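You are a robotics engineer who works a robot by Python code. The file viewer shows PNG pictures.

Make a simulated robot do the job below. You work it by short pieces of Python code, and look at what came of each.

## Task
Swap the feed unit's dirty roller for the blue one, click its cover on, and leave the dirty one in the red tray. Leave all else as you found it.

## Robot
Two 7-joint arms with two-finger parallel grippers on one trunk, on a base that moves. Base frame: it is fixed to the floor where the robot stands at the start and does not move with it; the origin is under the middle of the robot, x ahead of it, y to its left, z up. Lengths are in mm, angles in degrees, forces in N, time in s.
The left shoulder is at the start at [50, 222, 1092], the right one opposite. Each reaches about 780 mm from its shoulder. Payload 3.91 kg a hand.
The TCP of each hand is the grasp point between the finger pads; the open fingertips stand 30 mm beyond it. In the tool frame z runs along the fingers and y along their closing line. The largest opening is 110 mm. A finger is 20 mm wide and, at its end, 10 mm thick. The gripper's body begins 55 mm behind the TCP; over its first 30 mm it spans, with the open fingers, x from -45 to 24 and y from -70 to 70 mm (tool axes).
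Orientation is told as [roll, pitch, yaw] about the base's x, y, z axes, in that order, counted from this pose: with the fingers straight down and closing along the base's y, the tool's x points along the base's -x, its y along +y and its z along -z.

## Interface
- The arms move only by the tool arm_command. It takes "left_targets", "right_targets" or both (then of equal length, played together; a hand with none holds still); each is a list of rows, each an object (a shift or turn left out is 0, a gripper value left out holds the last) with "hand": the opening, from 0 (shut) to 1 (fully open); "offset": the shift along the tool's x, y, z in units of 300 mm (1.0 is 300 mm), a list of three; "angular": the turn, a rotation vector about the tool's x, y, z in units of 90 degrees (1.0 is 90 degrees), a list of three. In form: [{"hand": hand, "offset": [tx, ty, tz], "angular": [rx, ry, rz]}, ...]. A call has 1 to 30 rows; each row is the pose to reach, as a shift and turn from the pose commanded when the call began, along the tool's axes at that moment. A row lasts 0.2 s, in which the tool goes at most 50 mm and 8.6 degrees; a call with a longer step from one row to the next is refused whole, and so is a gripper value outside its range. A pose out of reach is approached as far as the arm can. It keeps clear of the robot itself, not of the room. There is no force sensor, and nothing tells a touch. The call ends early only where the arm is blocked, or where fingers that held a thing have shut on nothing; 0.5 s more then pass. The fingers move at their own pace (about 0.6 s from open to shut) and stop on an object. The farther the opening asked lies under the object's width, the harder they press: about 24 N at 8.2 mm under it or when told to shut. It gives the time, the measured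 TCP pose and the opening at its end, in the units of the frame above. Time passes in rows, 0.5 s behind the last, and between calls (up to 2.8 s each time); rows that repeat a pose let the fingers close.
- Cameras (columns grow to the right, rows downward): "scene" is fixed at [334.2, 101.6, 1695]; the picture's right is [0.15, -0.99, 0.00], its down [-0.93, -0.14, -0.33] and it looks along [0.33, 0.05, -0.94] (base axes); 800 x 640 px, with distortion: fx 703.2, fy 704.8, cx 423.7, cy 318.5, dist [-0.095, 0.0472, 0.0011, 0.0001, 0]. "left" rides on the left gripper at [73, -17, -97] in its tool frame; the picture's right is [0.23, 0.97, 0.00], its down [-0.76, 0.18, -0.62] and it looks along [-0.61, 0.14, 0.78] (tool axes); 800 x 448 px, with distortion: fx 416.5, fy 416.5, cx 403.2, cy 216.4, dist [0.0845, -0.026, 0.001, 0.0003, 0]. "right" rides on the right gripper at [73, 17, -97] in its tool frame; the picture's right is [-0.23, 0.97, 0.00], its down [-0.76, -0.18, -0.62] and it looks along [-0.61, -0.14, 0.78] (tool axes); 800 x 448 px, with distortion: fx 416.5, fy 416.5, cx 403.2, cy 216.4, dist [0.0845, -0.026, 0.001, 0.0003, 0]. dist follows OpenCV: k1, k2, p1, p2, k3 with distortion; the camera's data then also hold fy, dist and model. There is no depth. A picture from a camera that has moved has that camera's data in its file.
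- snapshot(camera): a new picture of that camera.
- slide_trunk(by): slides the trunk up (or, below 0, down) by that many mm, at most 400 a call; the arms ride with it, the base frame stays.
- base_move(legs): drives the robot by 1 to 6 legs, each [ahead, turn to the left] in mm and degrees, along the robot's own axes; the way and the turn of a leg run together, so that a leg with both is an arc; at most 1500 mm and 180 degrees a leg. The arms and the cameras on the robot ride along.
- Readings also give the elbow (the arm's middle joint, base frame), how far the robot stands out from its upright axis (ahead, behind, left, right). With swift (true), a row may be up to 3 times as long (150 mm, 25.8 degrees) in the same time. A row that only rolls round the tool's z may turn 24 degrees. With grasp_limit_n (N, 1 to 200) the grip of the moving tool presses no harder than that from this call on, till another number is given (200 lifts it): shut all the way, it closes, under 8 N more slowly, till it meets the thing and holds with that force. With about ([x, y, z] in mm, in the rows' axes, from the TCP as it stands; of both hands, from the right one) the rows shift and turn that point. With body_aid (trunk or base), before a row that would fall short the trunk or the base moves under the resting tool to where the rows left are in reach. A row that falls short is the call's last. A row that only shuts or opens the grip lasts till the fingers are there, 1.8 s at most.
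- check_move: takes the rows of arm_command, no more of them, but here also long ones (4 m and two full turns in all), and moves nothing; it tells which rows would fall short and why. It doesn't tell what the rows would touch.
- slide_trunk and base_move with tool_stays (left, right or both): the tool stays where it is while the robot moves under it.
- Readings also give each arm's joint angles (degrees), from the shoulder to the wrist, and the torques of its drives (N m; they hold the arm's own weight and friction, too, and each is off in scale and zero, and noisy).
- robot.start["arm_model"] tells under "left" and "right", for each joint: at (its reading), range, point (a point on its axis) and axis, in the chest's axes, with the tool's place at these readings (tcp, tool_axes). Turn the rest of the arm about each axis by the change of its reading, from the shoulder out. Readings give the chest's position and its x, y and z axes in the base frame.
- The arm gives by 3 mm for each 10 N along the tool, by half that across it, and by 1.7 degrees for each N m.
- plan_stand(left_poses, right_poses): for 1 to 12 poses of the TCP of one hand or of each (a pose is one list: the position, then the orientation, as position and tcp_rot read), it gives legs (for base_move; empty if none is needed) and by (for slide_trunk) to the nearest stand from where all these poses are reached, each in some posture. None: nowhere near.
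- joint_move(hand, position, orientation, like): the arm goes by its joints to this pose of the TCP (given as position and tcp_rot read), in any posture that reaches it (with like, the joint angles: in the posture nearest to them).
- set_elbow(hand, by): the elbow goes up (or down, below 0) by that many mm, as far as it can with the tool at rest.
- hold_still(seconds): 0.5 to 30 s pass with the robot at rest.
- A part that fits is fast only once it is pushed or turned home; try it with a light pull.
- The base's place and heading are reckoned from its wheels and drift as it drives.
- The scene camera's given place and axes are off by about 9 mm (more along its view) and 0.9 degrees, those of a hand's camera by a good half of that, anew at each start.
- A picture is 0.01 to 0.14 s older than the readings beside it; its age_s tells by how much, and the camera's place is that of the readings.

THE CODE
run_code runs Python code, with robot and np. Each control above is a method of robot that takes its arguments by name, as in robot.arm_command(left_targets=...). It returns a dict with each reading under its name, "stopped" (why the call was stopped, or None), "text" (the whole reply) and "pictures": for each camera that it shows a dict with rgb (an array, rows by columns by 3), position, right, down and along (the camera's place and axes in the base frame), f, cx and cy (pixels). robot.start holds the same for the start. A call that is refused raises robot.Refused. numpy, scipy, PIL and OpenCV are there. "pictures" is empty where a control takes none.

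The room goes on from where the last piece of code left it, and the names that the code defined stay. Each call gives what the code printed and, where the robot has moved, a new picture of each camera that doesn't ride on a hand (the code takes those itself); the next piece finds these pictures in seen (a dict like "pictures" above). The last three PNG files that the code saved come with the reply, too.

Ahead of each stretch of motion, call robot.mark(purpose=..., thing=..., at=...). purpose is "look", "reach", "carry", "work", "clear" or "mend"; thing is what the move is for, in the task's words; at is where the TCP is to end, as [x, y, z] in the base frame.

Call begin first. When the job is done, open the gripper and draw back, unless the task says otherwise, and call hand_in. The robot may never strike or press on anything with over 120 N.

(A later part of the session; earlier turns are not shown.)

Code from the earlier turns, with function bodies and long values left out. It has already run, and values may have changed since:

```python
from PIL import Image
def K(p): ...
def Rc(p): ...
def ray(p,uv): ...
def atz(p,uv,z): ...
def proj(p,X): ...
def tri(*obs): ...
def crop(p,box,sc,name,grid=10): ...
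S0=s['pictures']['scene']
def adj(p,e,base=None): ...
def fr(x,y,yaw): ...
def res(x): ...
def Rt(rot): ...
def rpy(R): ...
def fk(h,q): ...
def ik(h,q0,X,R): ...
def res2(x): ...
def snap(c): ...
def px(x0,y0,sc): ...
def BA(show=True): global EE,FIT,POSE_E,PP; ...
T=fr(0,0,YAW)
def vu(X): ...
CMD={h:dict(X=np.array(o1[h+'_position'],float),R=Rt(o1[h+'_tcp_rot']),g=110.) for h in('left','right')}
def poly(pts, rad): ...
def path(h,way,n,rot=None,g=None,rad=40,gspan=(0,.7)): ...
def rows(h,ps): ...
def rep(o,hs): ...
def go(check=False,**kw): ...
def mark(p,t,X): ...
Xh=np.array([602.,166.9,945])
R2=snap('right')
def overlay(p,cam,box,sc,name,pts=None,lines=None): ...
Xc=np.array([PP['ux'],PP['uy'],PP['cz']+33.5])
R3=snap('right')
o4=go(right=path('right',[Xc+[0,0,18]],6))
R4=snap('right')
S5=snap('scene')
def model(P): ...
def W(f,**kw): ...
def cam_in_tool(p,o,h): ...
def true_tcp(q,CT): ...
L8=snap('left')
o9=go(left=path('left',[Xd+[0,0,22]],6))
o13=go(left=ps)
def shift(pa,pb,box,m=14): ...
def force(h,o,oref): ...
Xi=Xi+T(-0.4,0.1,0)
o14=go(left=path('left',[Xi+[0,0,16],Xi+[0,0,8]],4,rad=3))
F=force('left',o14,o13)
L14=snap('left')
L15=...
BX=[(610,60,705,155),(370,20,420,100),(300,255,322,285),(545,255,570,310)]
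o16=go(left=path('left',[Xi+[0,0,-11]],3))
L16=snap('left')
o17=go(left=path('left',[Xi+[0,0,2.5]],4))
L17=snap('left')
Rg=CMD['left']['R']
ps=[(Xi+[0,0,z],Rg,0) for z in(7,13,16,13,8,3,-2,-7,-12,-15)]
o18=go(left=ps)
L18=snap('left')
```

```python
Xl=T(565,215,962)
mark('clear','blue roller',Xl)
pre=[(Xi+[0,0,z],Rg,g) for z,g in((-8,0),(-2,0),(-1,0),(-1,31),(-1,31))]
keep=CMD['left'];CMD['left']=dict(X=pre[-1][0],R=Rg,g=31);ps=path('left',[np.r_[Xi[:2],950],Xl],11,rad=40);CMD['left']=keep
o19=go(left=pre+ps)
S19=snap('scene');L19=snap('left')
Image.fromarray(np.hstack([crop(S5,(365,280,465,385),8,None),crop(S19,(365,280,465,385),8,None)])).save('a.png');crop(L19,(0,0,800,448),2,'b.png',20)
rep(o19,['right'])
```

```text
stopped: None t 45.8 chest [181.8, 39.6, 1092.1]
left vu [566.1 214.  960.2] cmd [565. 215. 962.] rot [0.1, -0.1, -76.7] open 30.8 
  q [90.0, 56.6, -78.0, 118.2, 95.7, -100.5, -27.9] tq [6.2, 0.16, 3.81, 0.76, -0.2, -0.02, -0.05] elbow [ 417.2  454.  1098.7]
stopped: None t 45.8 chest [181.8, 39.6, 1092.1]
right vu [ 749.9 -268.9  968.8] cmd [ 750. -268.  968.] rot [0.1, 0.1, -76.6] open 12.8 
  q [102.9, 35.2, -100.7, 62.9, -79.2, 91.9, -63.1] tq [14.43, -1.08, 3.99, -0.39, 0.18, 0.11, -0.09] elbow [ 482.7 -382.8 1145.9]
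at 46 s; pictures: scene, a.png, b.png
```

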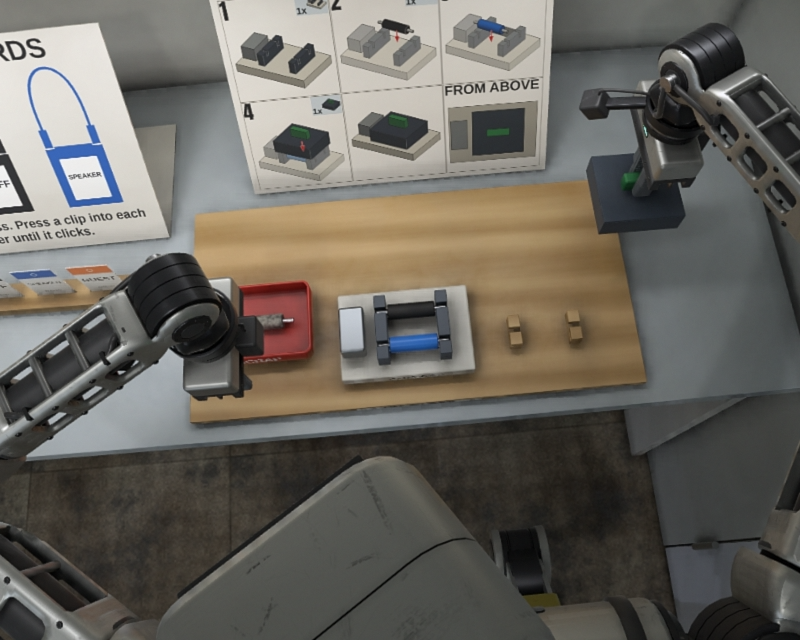

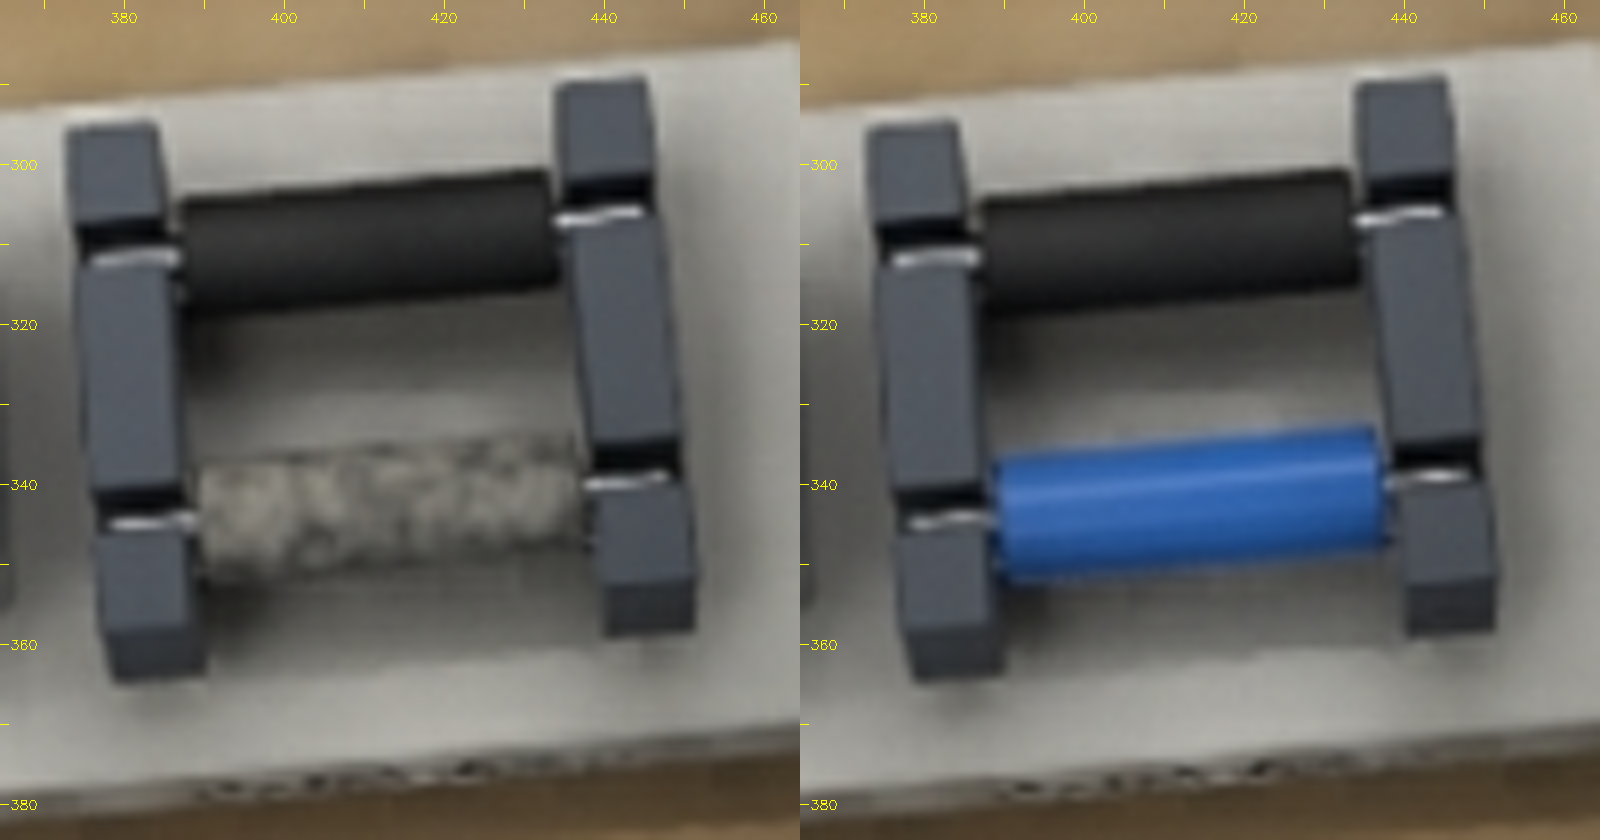

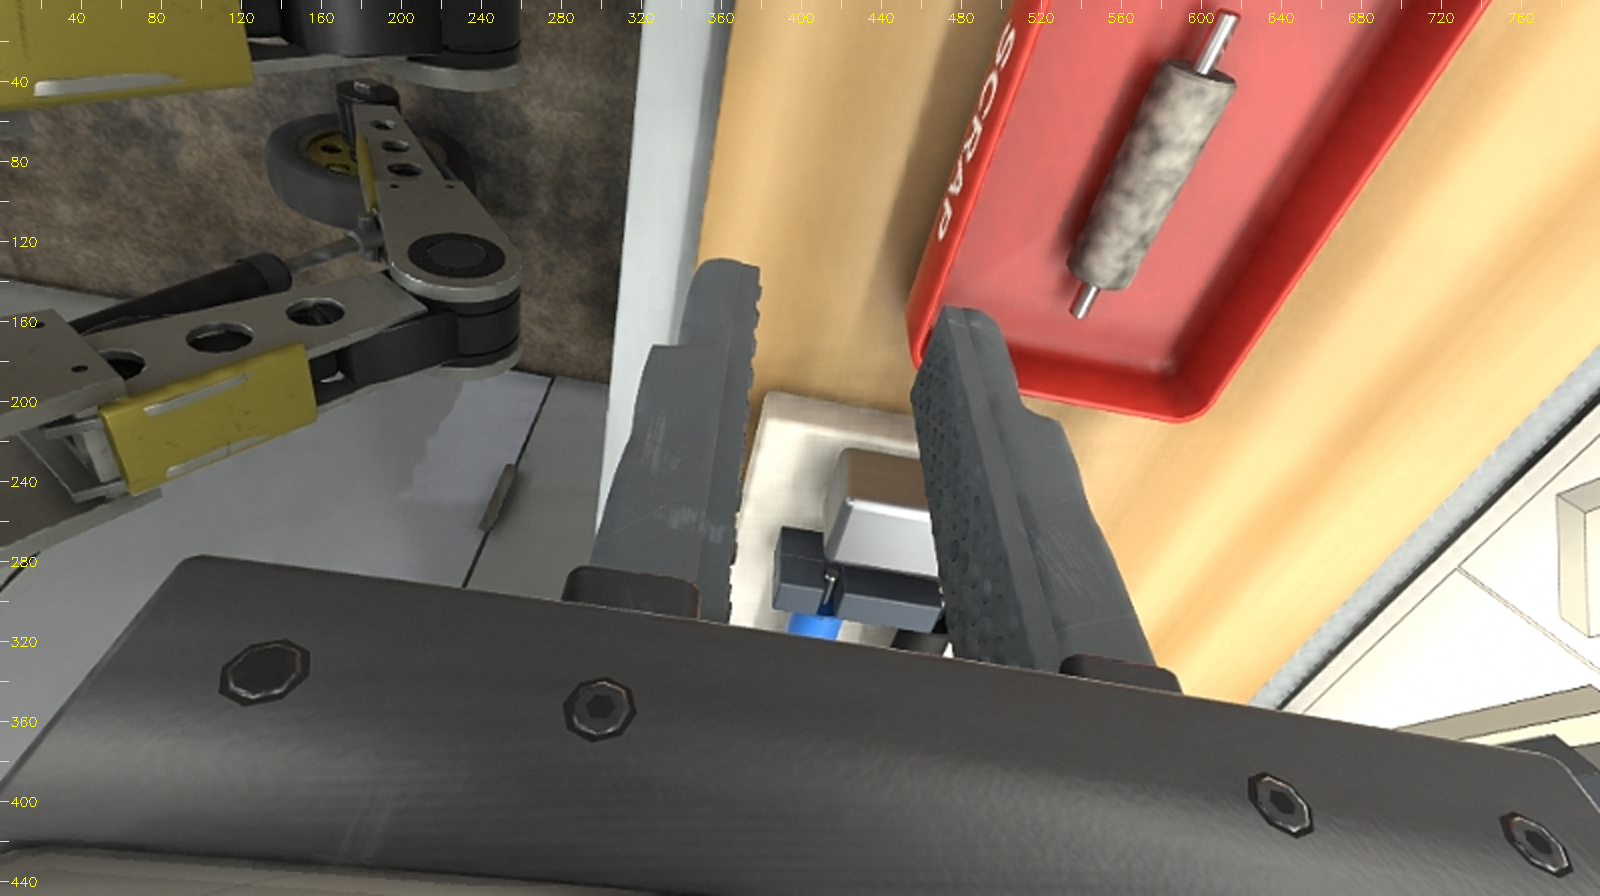

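```python
mark('carry',"feed unit's cover",Xc)
o20=go(right=path('right',[np.r_[Xh[:2],972],Xh],12,rad=25))
R20=snap('right');L20=snap('left')
Image.fromarray(np.vstack([crop(R2,(100,0,800,300),2,None,20),crop(R20,(100,0,800,300),2,None,20)])).save('a.png')
print('cover in hand',[shift(R3,R20,bx) for bx in[(365,85,425,140),(395,205,430,240)]],[shift(R4,R20,bx) for bx in[(365,85,425,140),(520,205,545,235)]])
print('room',[shift(R2,R20,bx,8) for bx in[(730,190,790,250),(185,2,225,30),(560,20,760,200),(160,235,200,285),(405,255,425,270)]])
overlay(L20,'left',(350,180,500,340),6,'b.png')
```

```text
stopped: None t 48.5 chest [180.5, 39.9, 1093.3]
right vu [624.2  21.  946.3] cmd [624.3  21.8 945. ] rot [0.2, 0.1, -76.6] open 12.8 
  q [102.5, 8.3, -97.9, 83.7, -77.1, 85.4, -15.9] tq [12.47, 0.32, 4.42, -0.87, 0.06, 0.02, -0.07] elbow [ 526.2 -249.1 1154.5]
cover in hand [(0.0, -0.25, 0.99), (0.0, 0.0, 0.97)] [(0.0, 0.0, 1.0), (0.0, -0.25, 0.99)]
room [(0.25, 0.75, 1.0), (7.25, 6.0, 0.97), (1.0, 0.25, 0.99), (1.0, -1.0, 0.99), (2.0, -1.25, 0.78)]
at 49 s; pictures: scene, a.png, b.png
```

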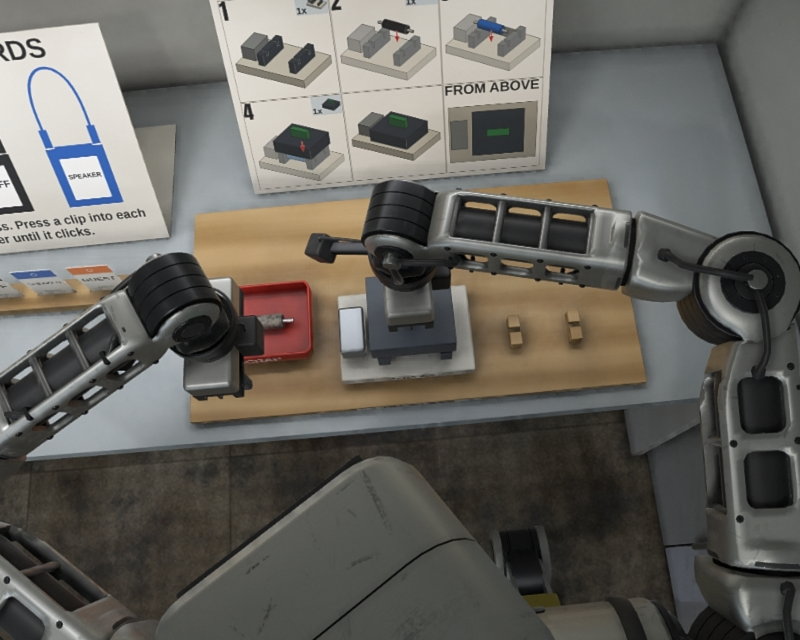

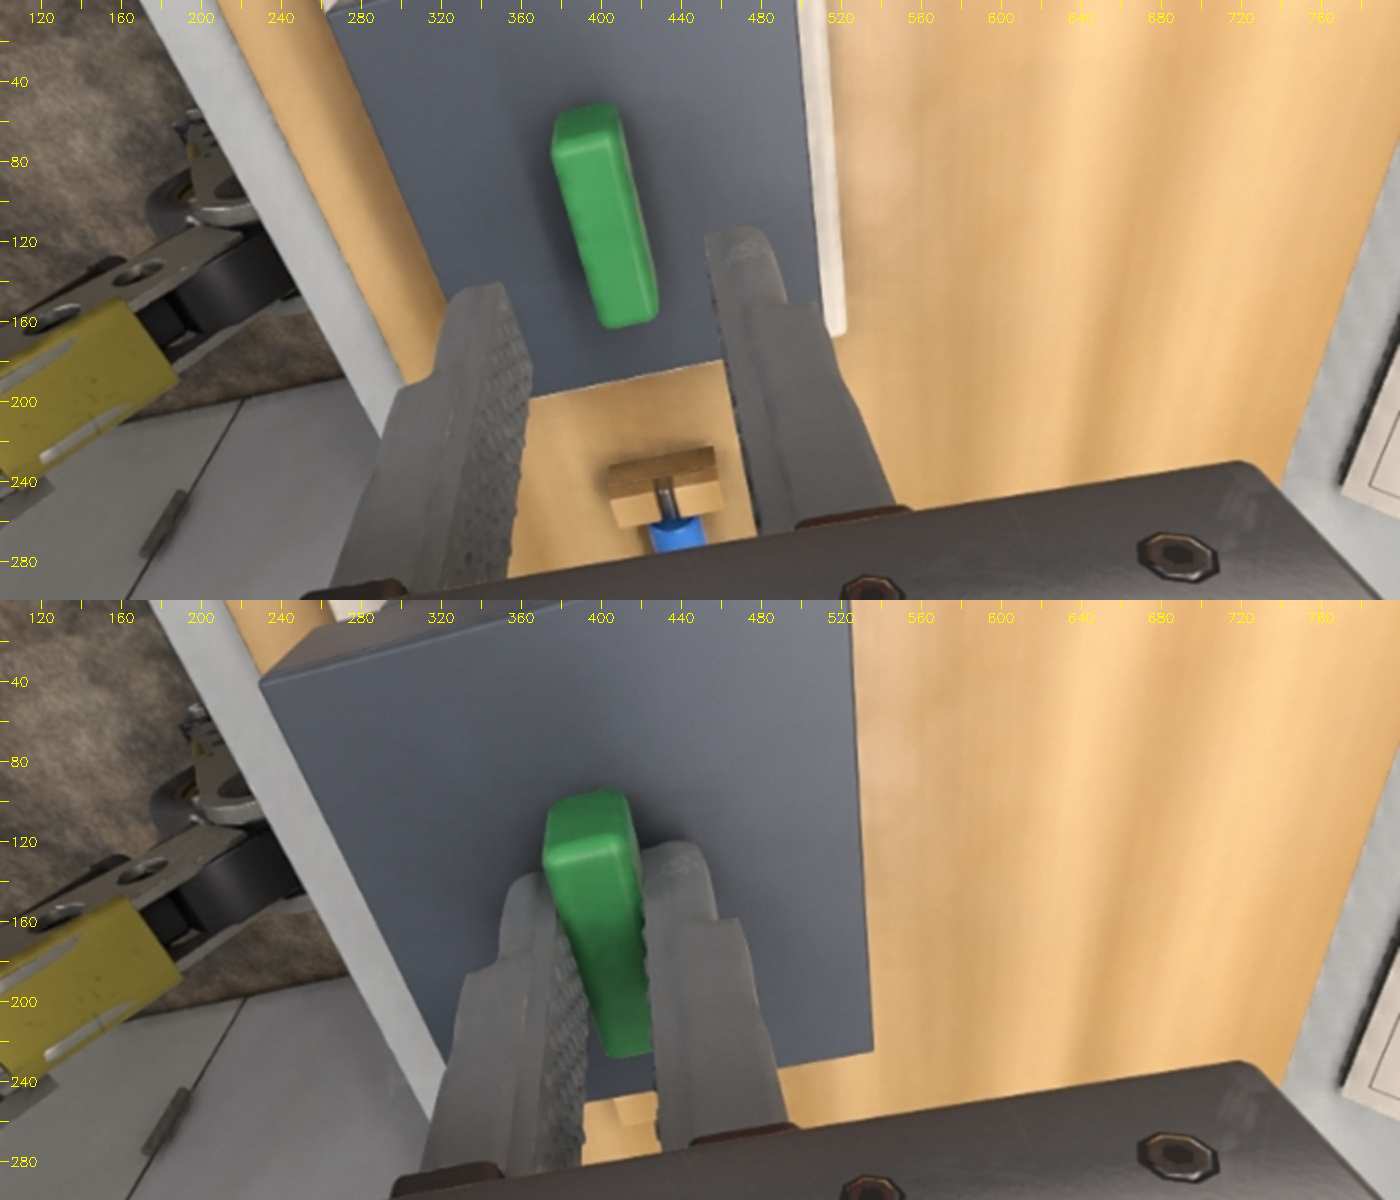

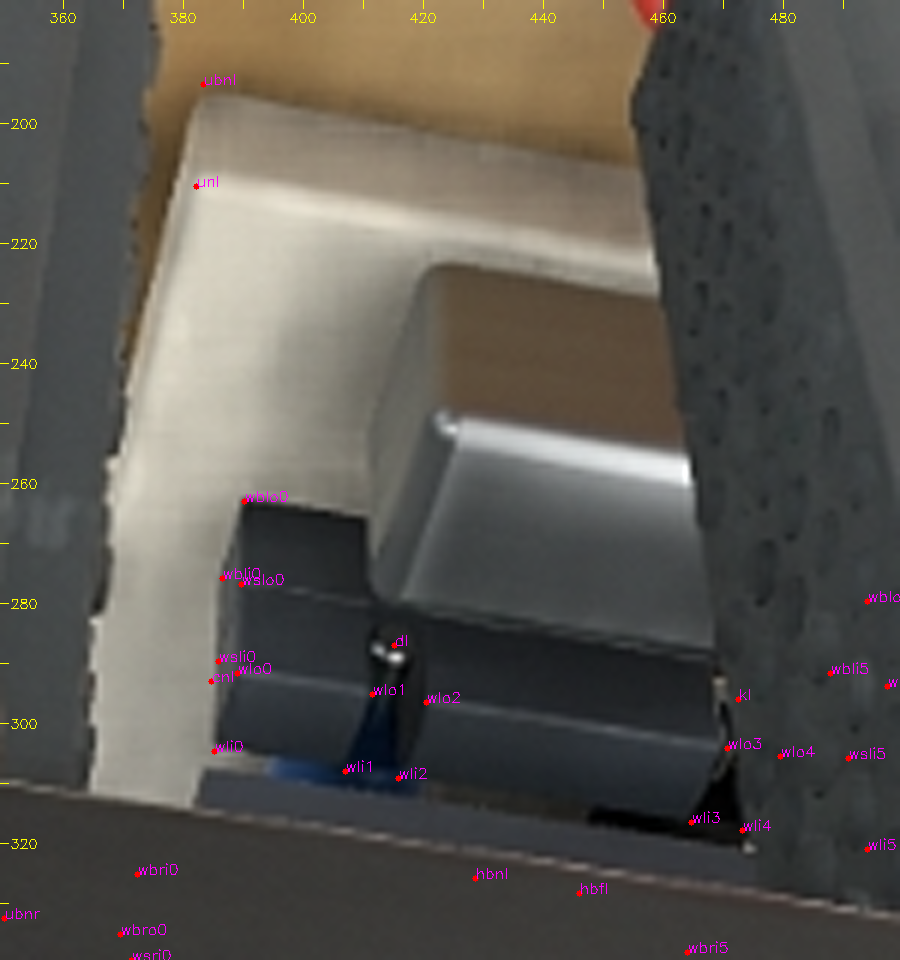

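```python
Xk=Xc+T(0.4,0,0)
mark('carry',"feed unit's cover",Xk)
o21=go(right=path('right',[Xk+[0,0,18]],5));F=force('right',o21,o20);print('force',F)
R21=snap('right');print([shift(R4,R21,bx,8) for bx in[(400,250,426,272),(560,20,760,200),(160,245,195,290)]])
if abs(F[2])<6 and o21['right_position'][2]<Xk[2]+21.5:
    mark('work',"feed unit's cover",Xk)
    o22=go(right=path('right',[Xk+[0,0,-13]],8));print('force',force('right',o22,o21))
    R22=snap('right');L22=snap('left');S22=snap('scene')
    print('cover in hand',[shift(R3,R22,bx) for bx in[(365,85,425,140),(395,205,430,240)]],'room',[shift(R3,R22,bx,8) for bx in[(538,195,556,222),(560,20,760,200),(155,250,195,295)]])
    Image.fromarray(np.vstack([crop(R3,(100,0,800,300),2,None,20),crop(R22,(100,0,800,300),2,None,20)])).save('a.png')
    overlay(L22,'left',(350,180,500,340),6,'b.png')
    Image.fromarray(np.vstack([crop(S0,(335,335,485,390),8,None),crop(S22,(335,335,485,390),8,None)])).save('c.png')
```

```text
stopped: None t 49.8 chest [180.3, 39.9, 1093.3]
right vu [625.3  20.8 916.4] cmd [624.8  21.4 916.4] rot [-0.2, 0.2, -76.6] open 12.8 
  q [99.7, 8.1, -99.7, 83.8, -79.3, 82.9, -15.8] tq [12.87, 0.97, 4.47, -1.29, -0.36, 0.0, -0.17] elbow [ 529.7 -248.9 1137.4]
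force [-1.5  0.5 -0.5]
[(0.25, -0.5, 0.96), (-0.25, -0.5, 1.0), (1.75, -1.0, 0.99)]
stopped: None t 51.5 chest [178.8, 37.4, 1093.8]
right vu [624.5  20.8 899.1] cmd [624.8  21.4 885.4] rot [0.3, 0.1, -76.6] open 12.9 
  q [97.7, 8.1, -101.0, 84.2, -81.4, 80.8, -15.3] tq [3.75, -1.6, -1.24, 0.35, -0.34, -0.95, -0.02] elbow [ 530.4 -248.8 1129.9]
force [ 0.1 -5.  23.3]
cover in hand [(0.0, 0.0, 1.0), (0.0, 0.25, 0.98)] room [(-0.25, 0.25, 1.0), (-1.5, 0.25, 0.99), (-1.75, 2.25, 0.99)]
at 52 s; pictures: scene, a.png, b.png, c.png
```

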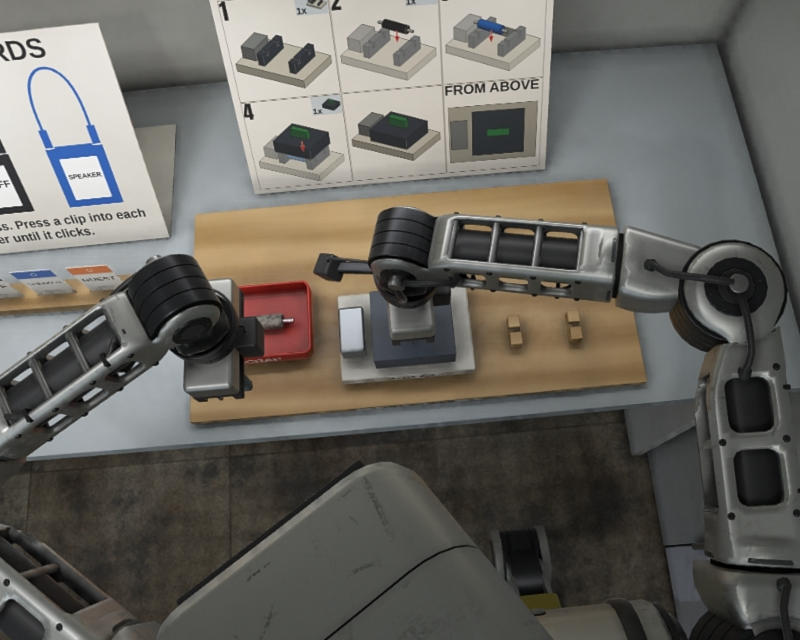

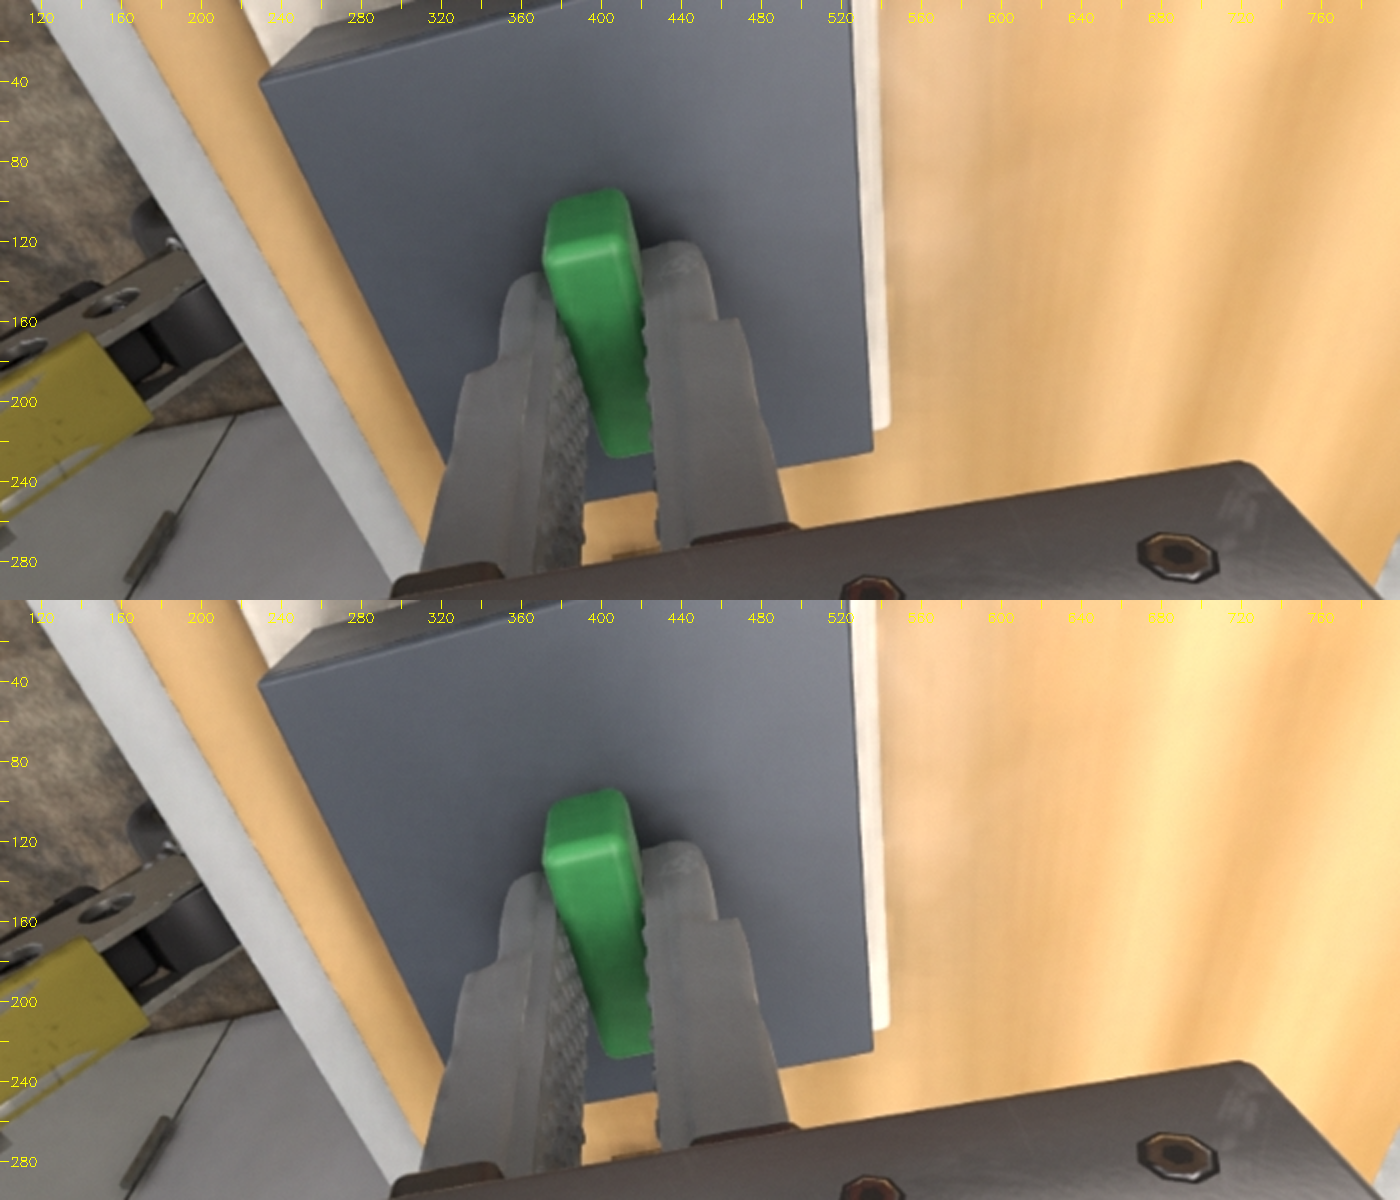

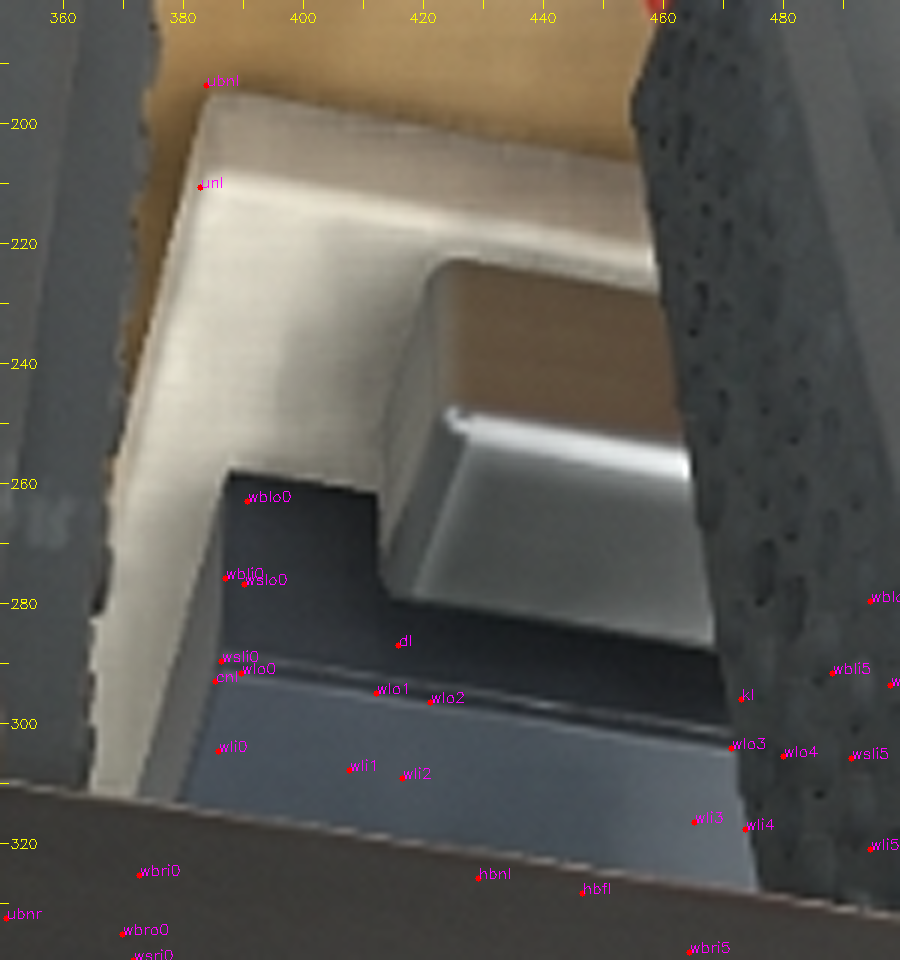

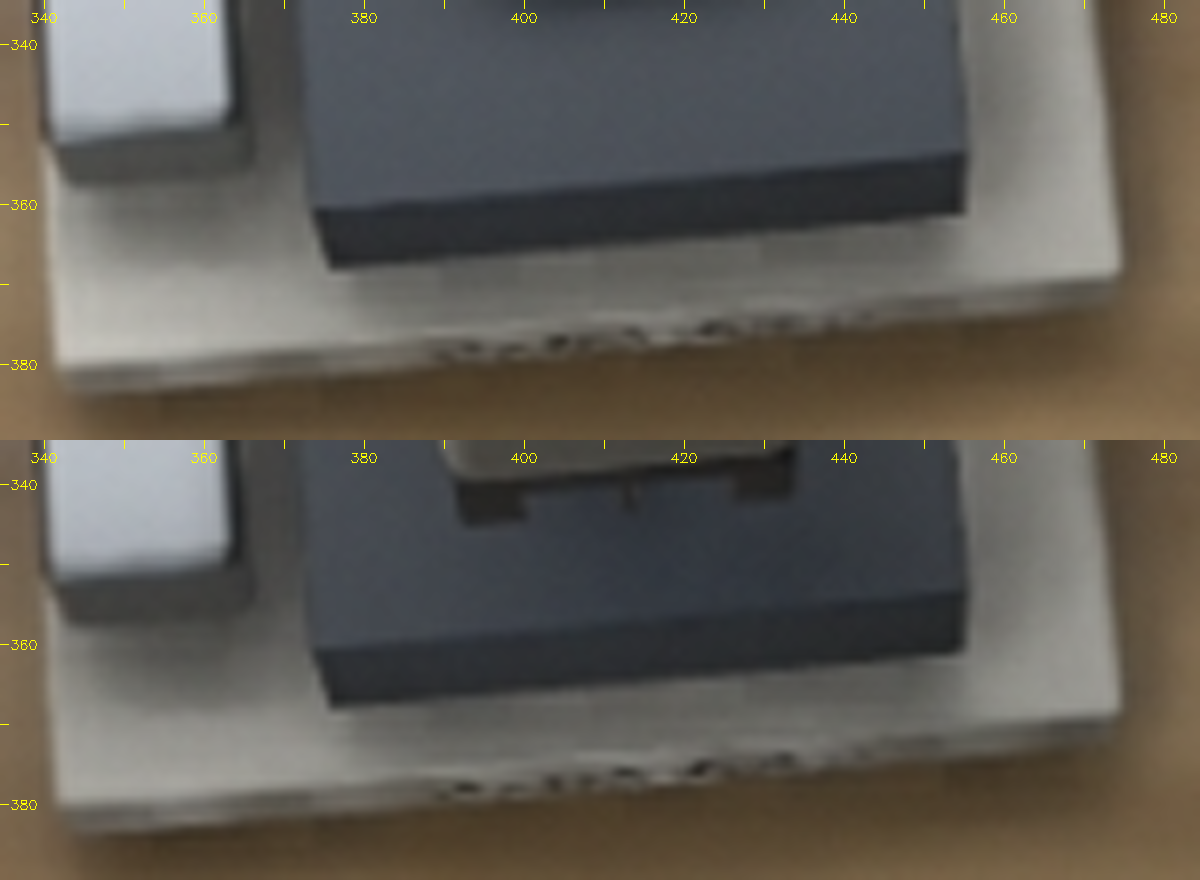

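```python
mark('work',"feed unit's cover",Xk)
Rr_=CMD['right']['R']
o23=go(right=[(Xk+[0,0,z],Rr_,0) for z in(-8,-2,1,2.5)]);print('force',force('right',o23,o4))
R23=snap('right');L23=snap('left')
print('cover in hand',[shift(R22,R23,bx) for bx in[(365,85,425,140),(395,205,430,240)]],'room',[shift(R3,R23,bx,8) for bx in[(538,195,556,222),(560,20,760,200),(155,250,195,295)]])
print('left cam: cover',shift(L22,L23,(378,250,402,300),6),'motor',shift(L22,L23,(415,215,450,262),6),'base',shift(L22,L23,(378,188,410,220),6))
Image.fromarray(np.hstack([crop(L22,(360,180,480,330),6,None),crop(L23,(360,180,480,330),6,None)])).save('a.png')
```

```text
stopped: None t 52.4 chest [180.4, 40.6, 1092.2]
right vu [624.6  20.9 898.8] cmd [624.8  21.4 900.9] rot [0.0, 0.1, -76.6] open 12.8 
  q [97.9, 8.2, -100.9, 84.4, -81.2, 80.9, -15.2] tq [15.92, 1.37, 6.16, -0.99, -0.31, 0.08, -0.11] elbow [ 528.3 -249.7 1129. ]
force [-0.9  0.9 -5.9]
cover in hand [(0.0, 0.75, 0.99), (0.0, 0.75, 0.97)] room [(0.25, 1.0, 1.0), (0.0, 1.0, 0.99), (-0.5, 1.75, 0.99)]
left cam: cover (-1.5, 0.75, 1.0) motor (-1.75, 0.75, 0.99) base (-1.5, 0.5, 0.99)
at 52 s; pictures: scene, a.png
```

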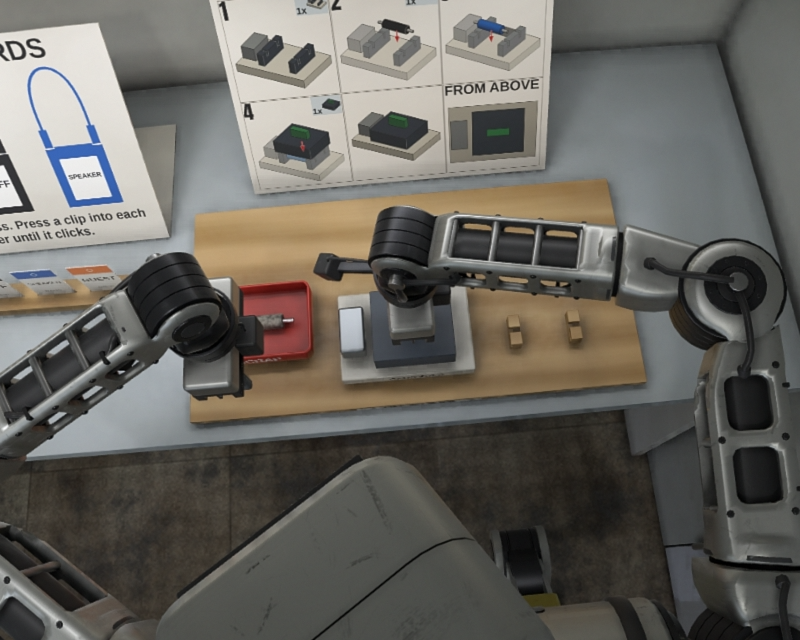

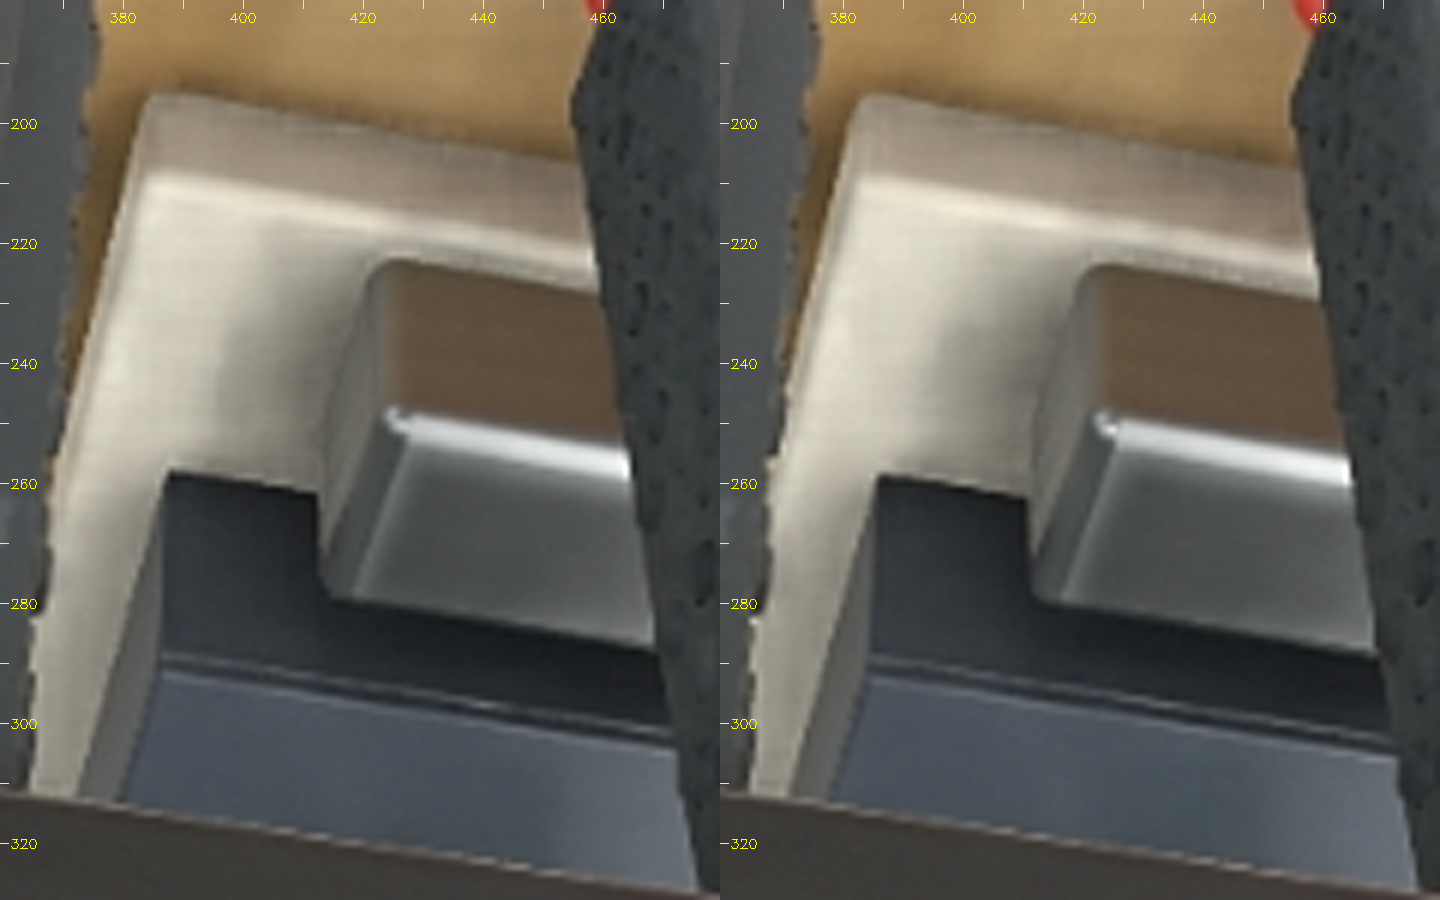

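```python
Xe=T(580,-95,1010)
mark('clear',"feed unit's cover",Xe)
pre=[(Xk,Rr_,0),(Xk,Rr_,45),(Xk,Rr_,45)]
keep=CMD['right'];CMD['right']=dict(X=Xk,R=Rr_,g=45);ps=path('right',[Xk+[0,0,65],Xe],9,g=110,gspan=(.3,1),rad=35);CMD['right']=keep
ps=pre+ps
o24=go(right=ps,left=[(CMD['left']['X'],CMD['left']['R'],31 if i<5 else 110) for i in range(len(ps))])
S24=snap('scene');L24=snap('left');R24=snap('right')
for n,bx in dict(handle=(388,305,415,332),cover=(366,345,400,372),unit=(335,360,360,388),tray=(290,275,318,300),sheet=(250,150,330,200)).items():print(n,shift(S0,S24,bx,5))
Image.fromarray(np.vstack([crop(S0,(180,260,660,410),3,None),crop(S24,(180,260,660,410),3,None)])).save('a.png');crop(L24,(0,0,800,448),2,'b.png',20)
```

```text
stopped: None t 55.5 chest [180.2, 40.5, 1091.7]
left vu [565.5 214.  960.8] cmd [565. 215. 962.] rot [0.0, -0.1, -76.6] open 109.8 
  q [90.1, 56.5, -78.0, 118.1, 95.8, -100.5, -27.9] tq [6.51, -0.35, 3.77, 0.62, -0.06, -0.1, -0.07] elbow [ 417.5  455.1 1099.1]
right vu [ 579.8  -94.7 1009.1] cmd [ 580.  -95. 1010.] rot [0.1, 0.0, -76.6] open 110.2 
  q [110.7, 31.8, -93.8, 106.0, -71.2, 92.0, -16.0] tq [10.64, -0.75, 3.99, -1.38, 0.03, 0.04, -0.09] elbow [ 483.  -365.5 1182.2]
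handle (0.0, -0.25, 1.0)
cover (0.0, 0.0, 0.99)
unit (0.25, 0.0, 0.99)
tray (0.0, 0.0, 1.0)
sheet (0.0, 0.0, 1.0)
at 55 s; pictures: scene, a.png, b.png
```

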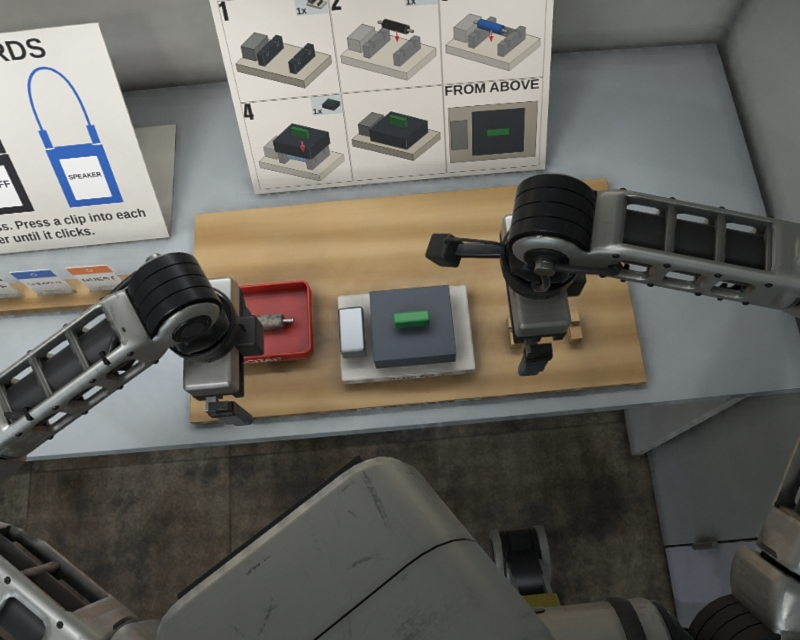

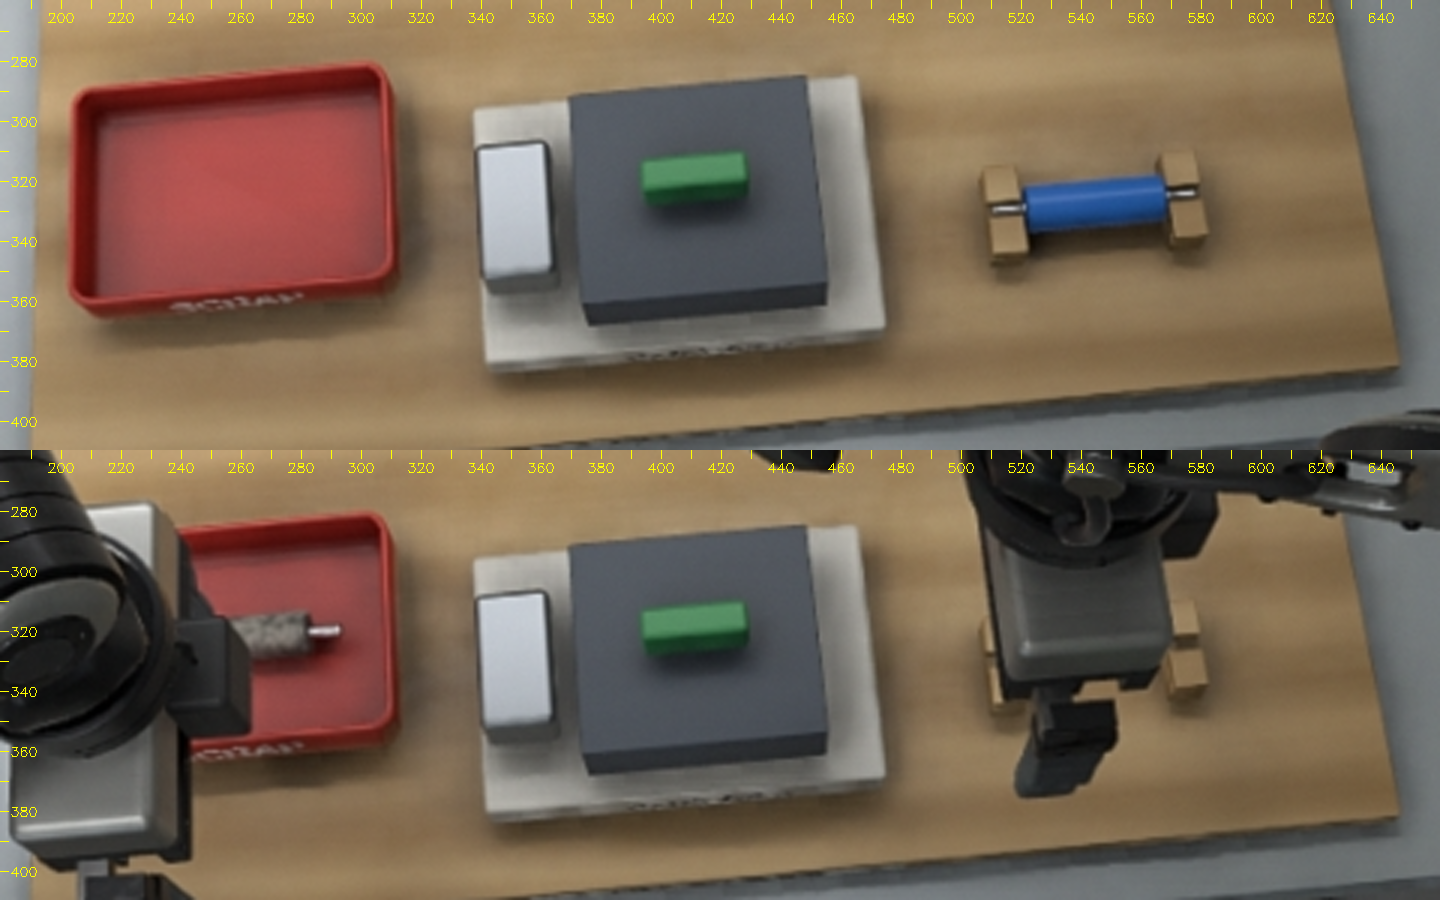

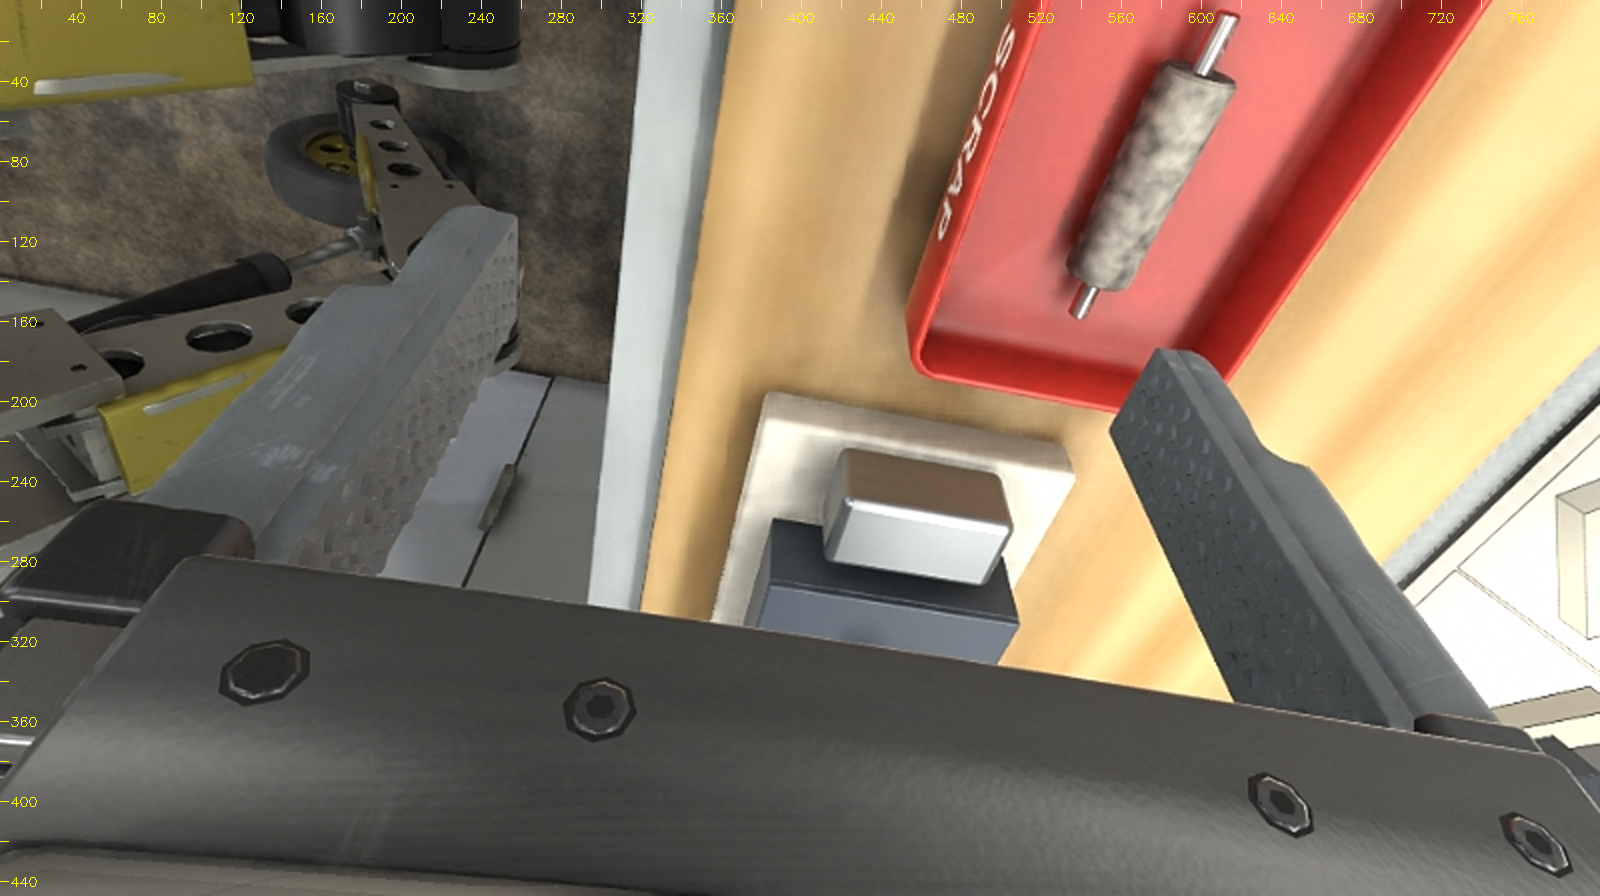

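Request:
hand_in()

```text
Handed in.
```

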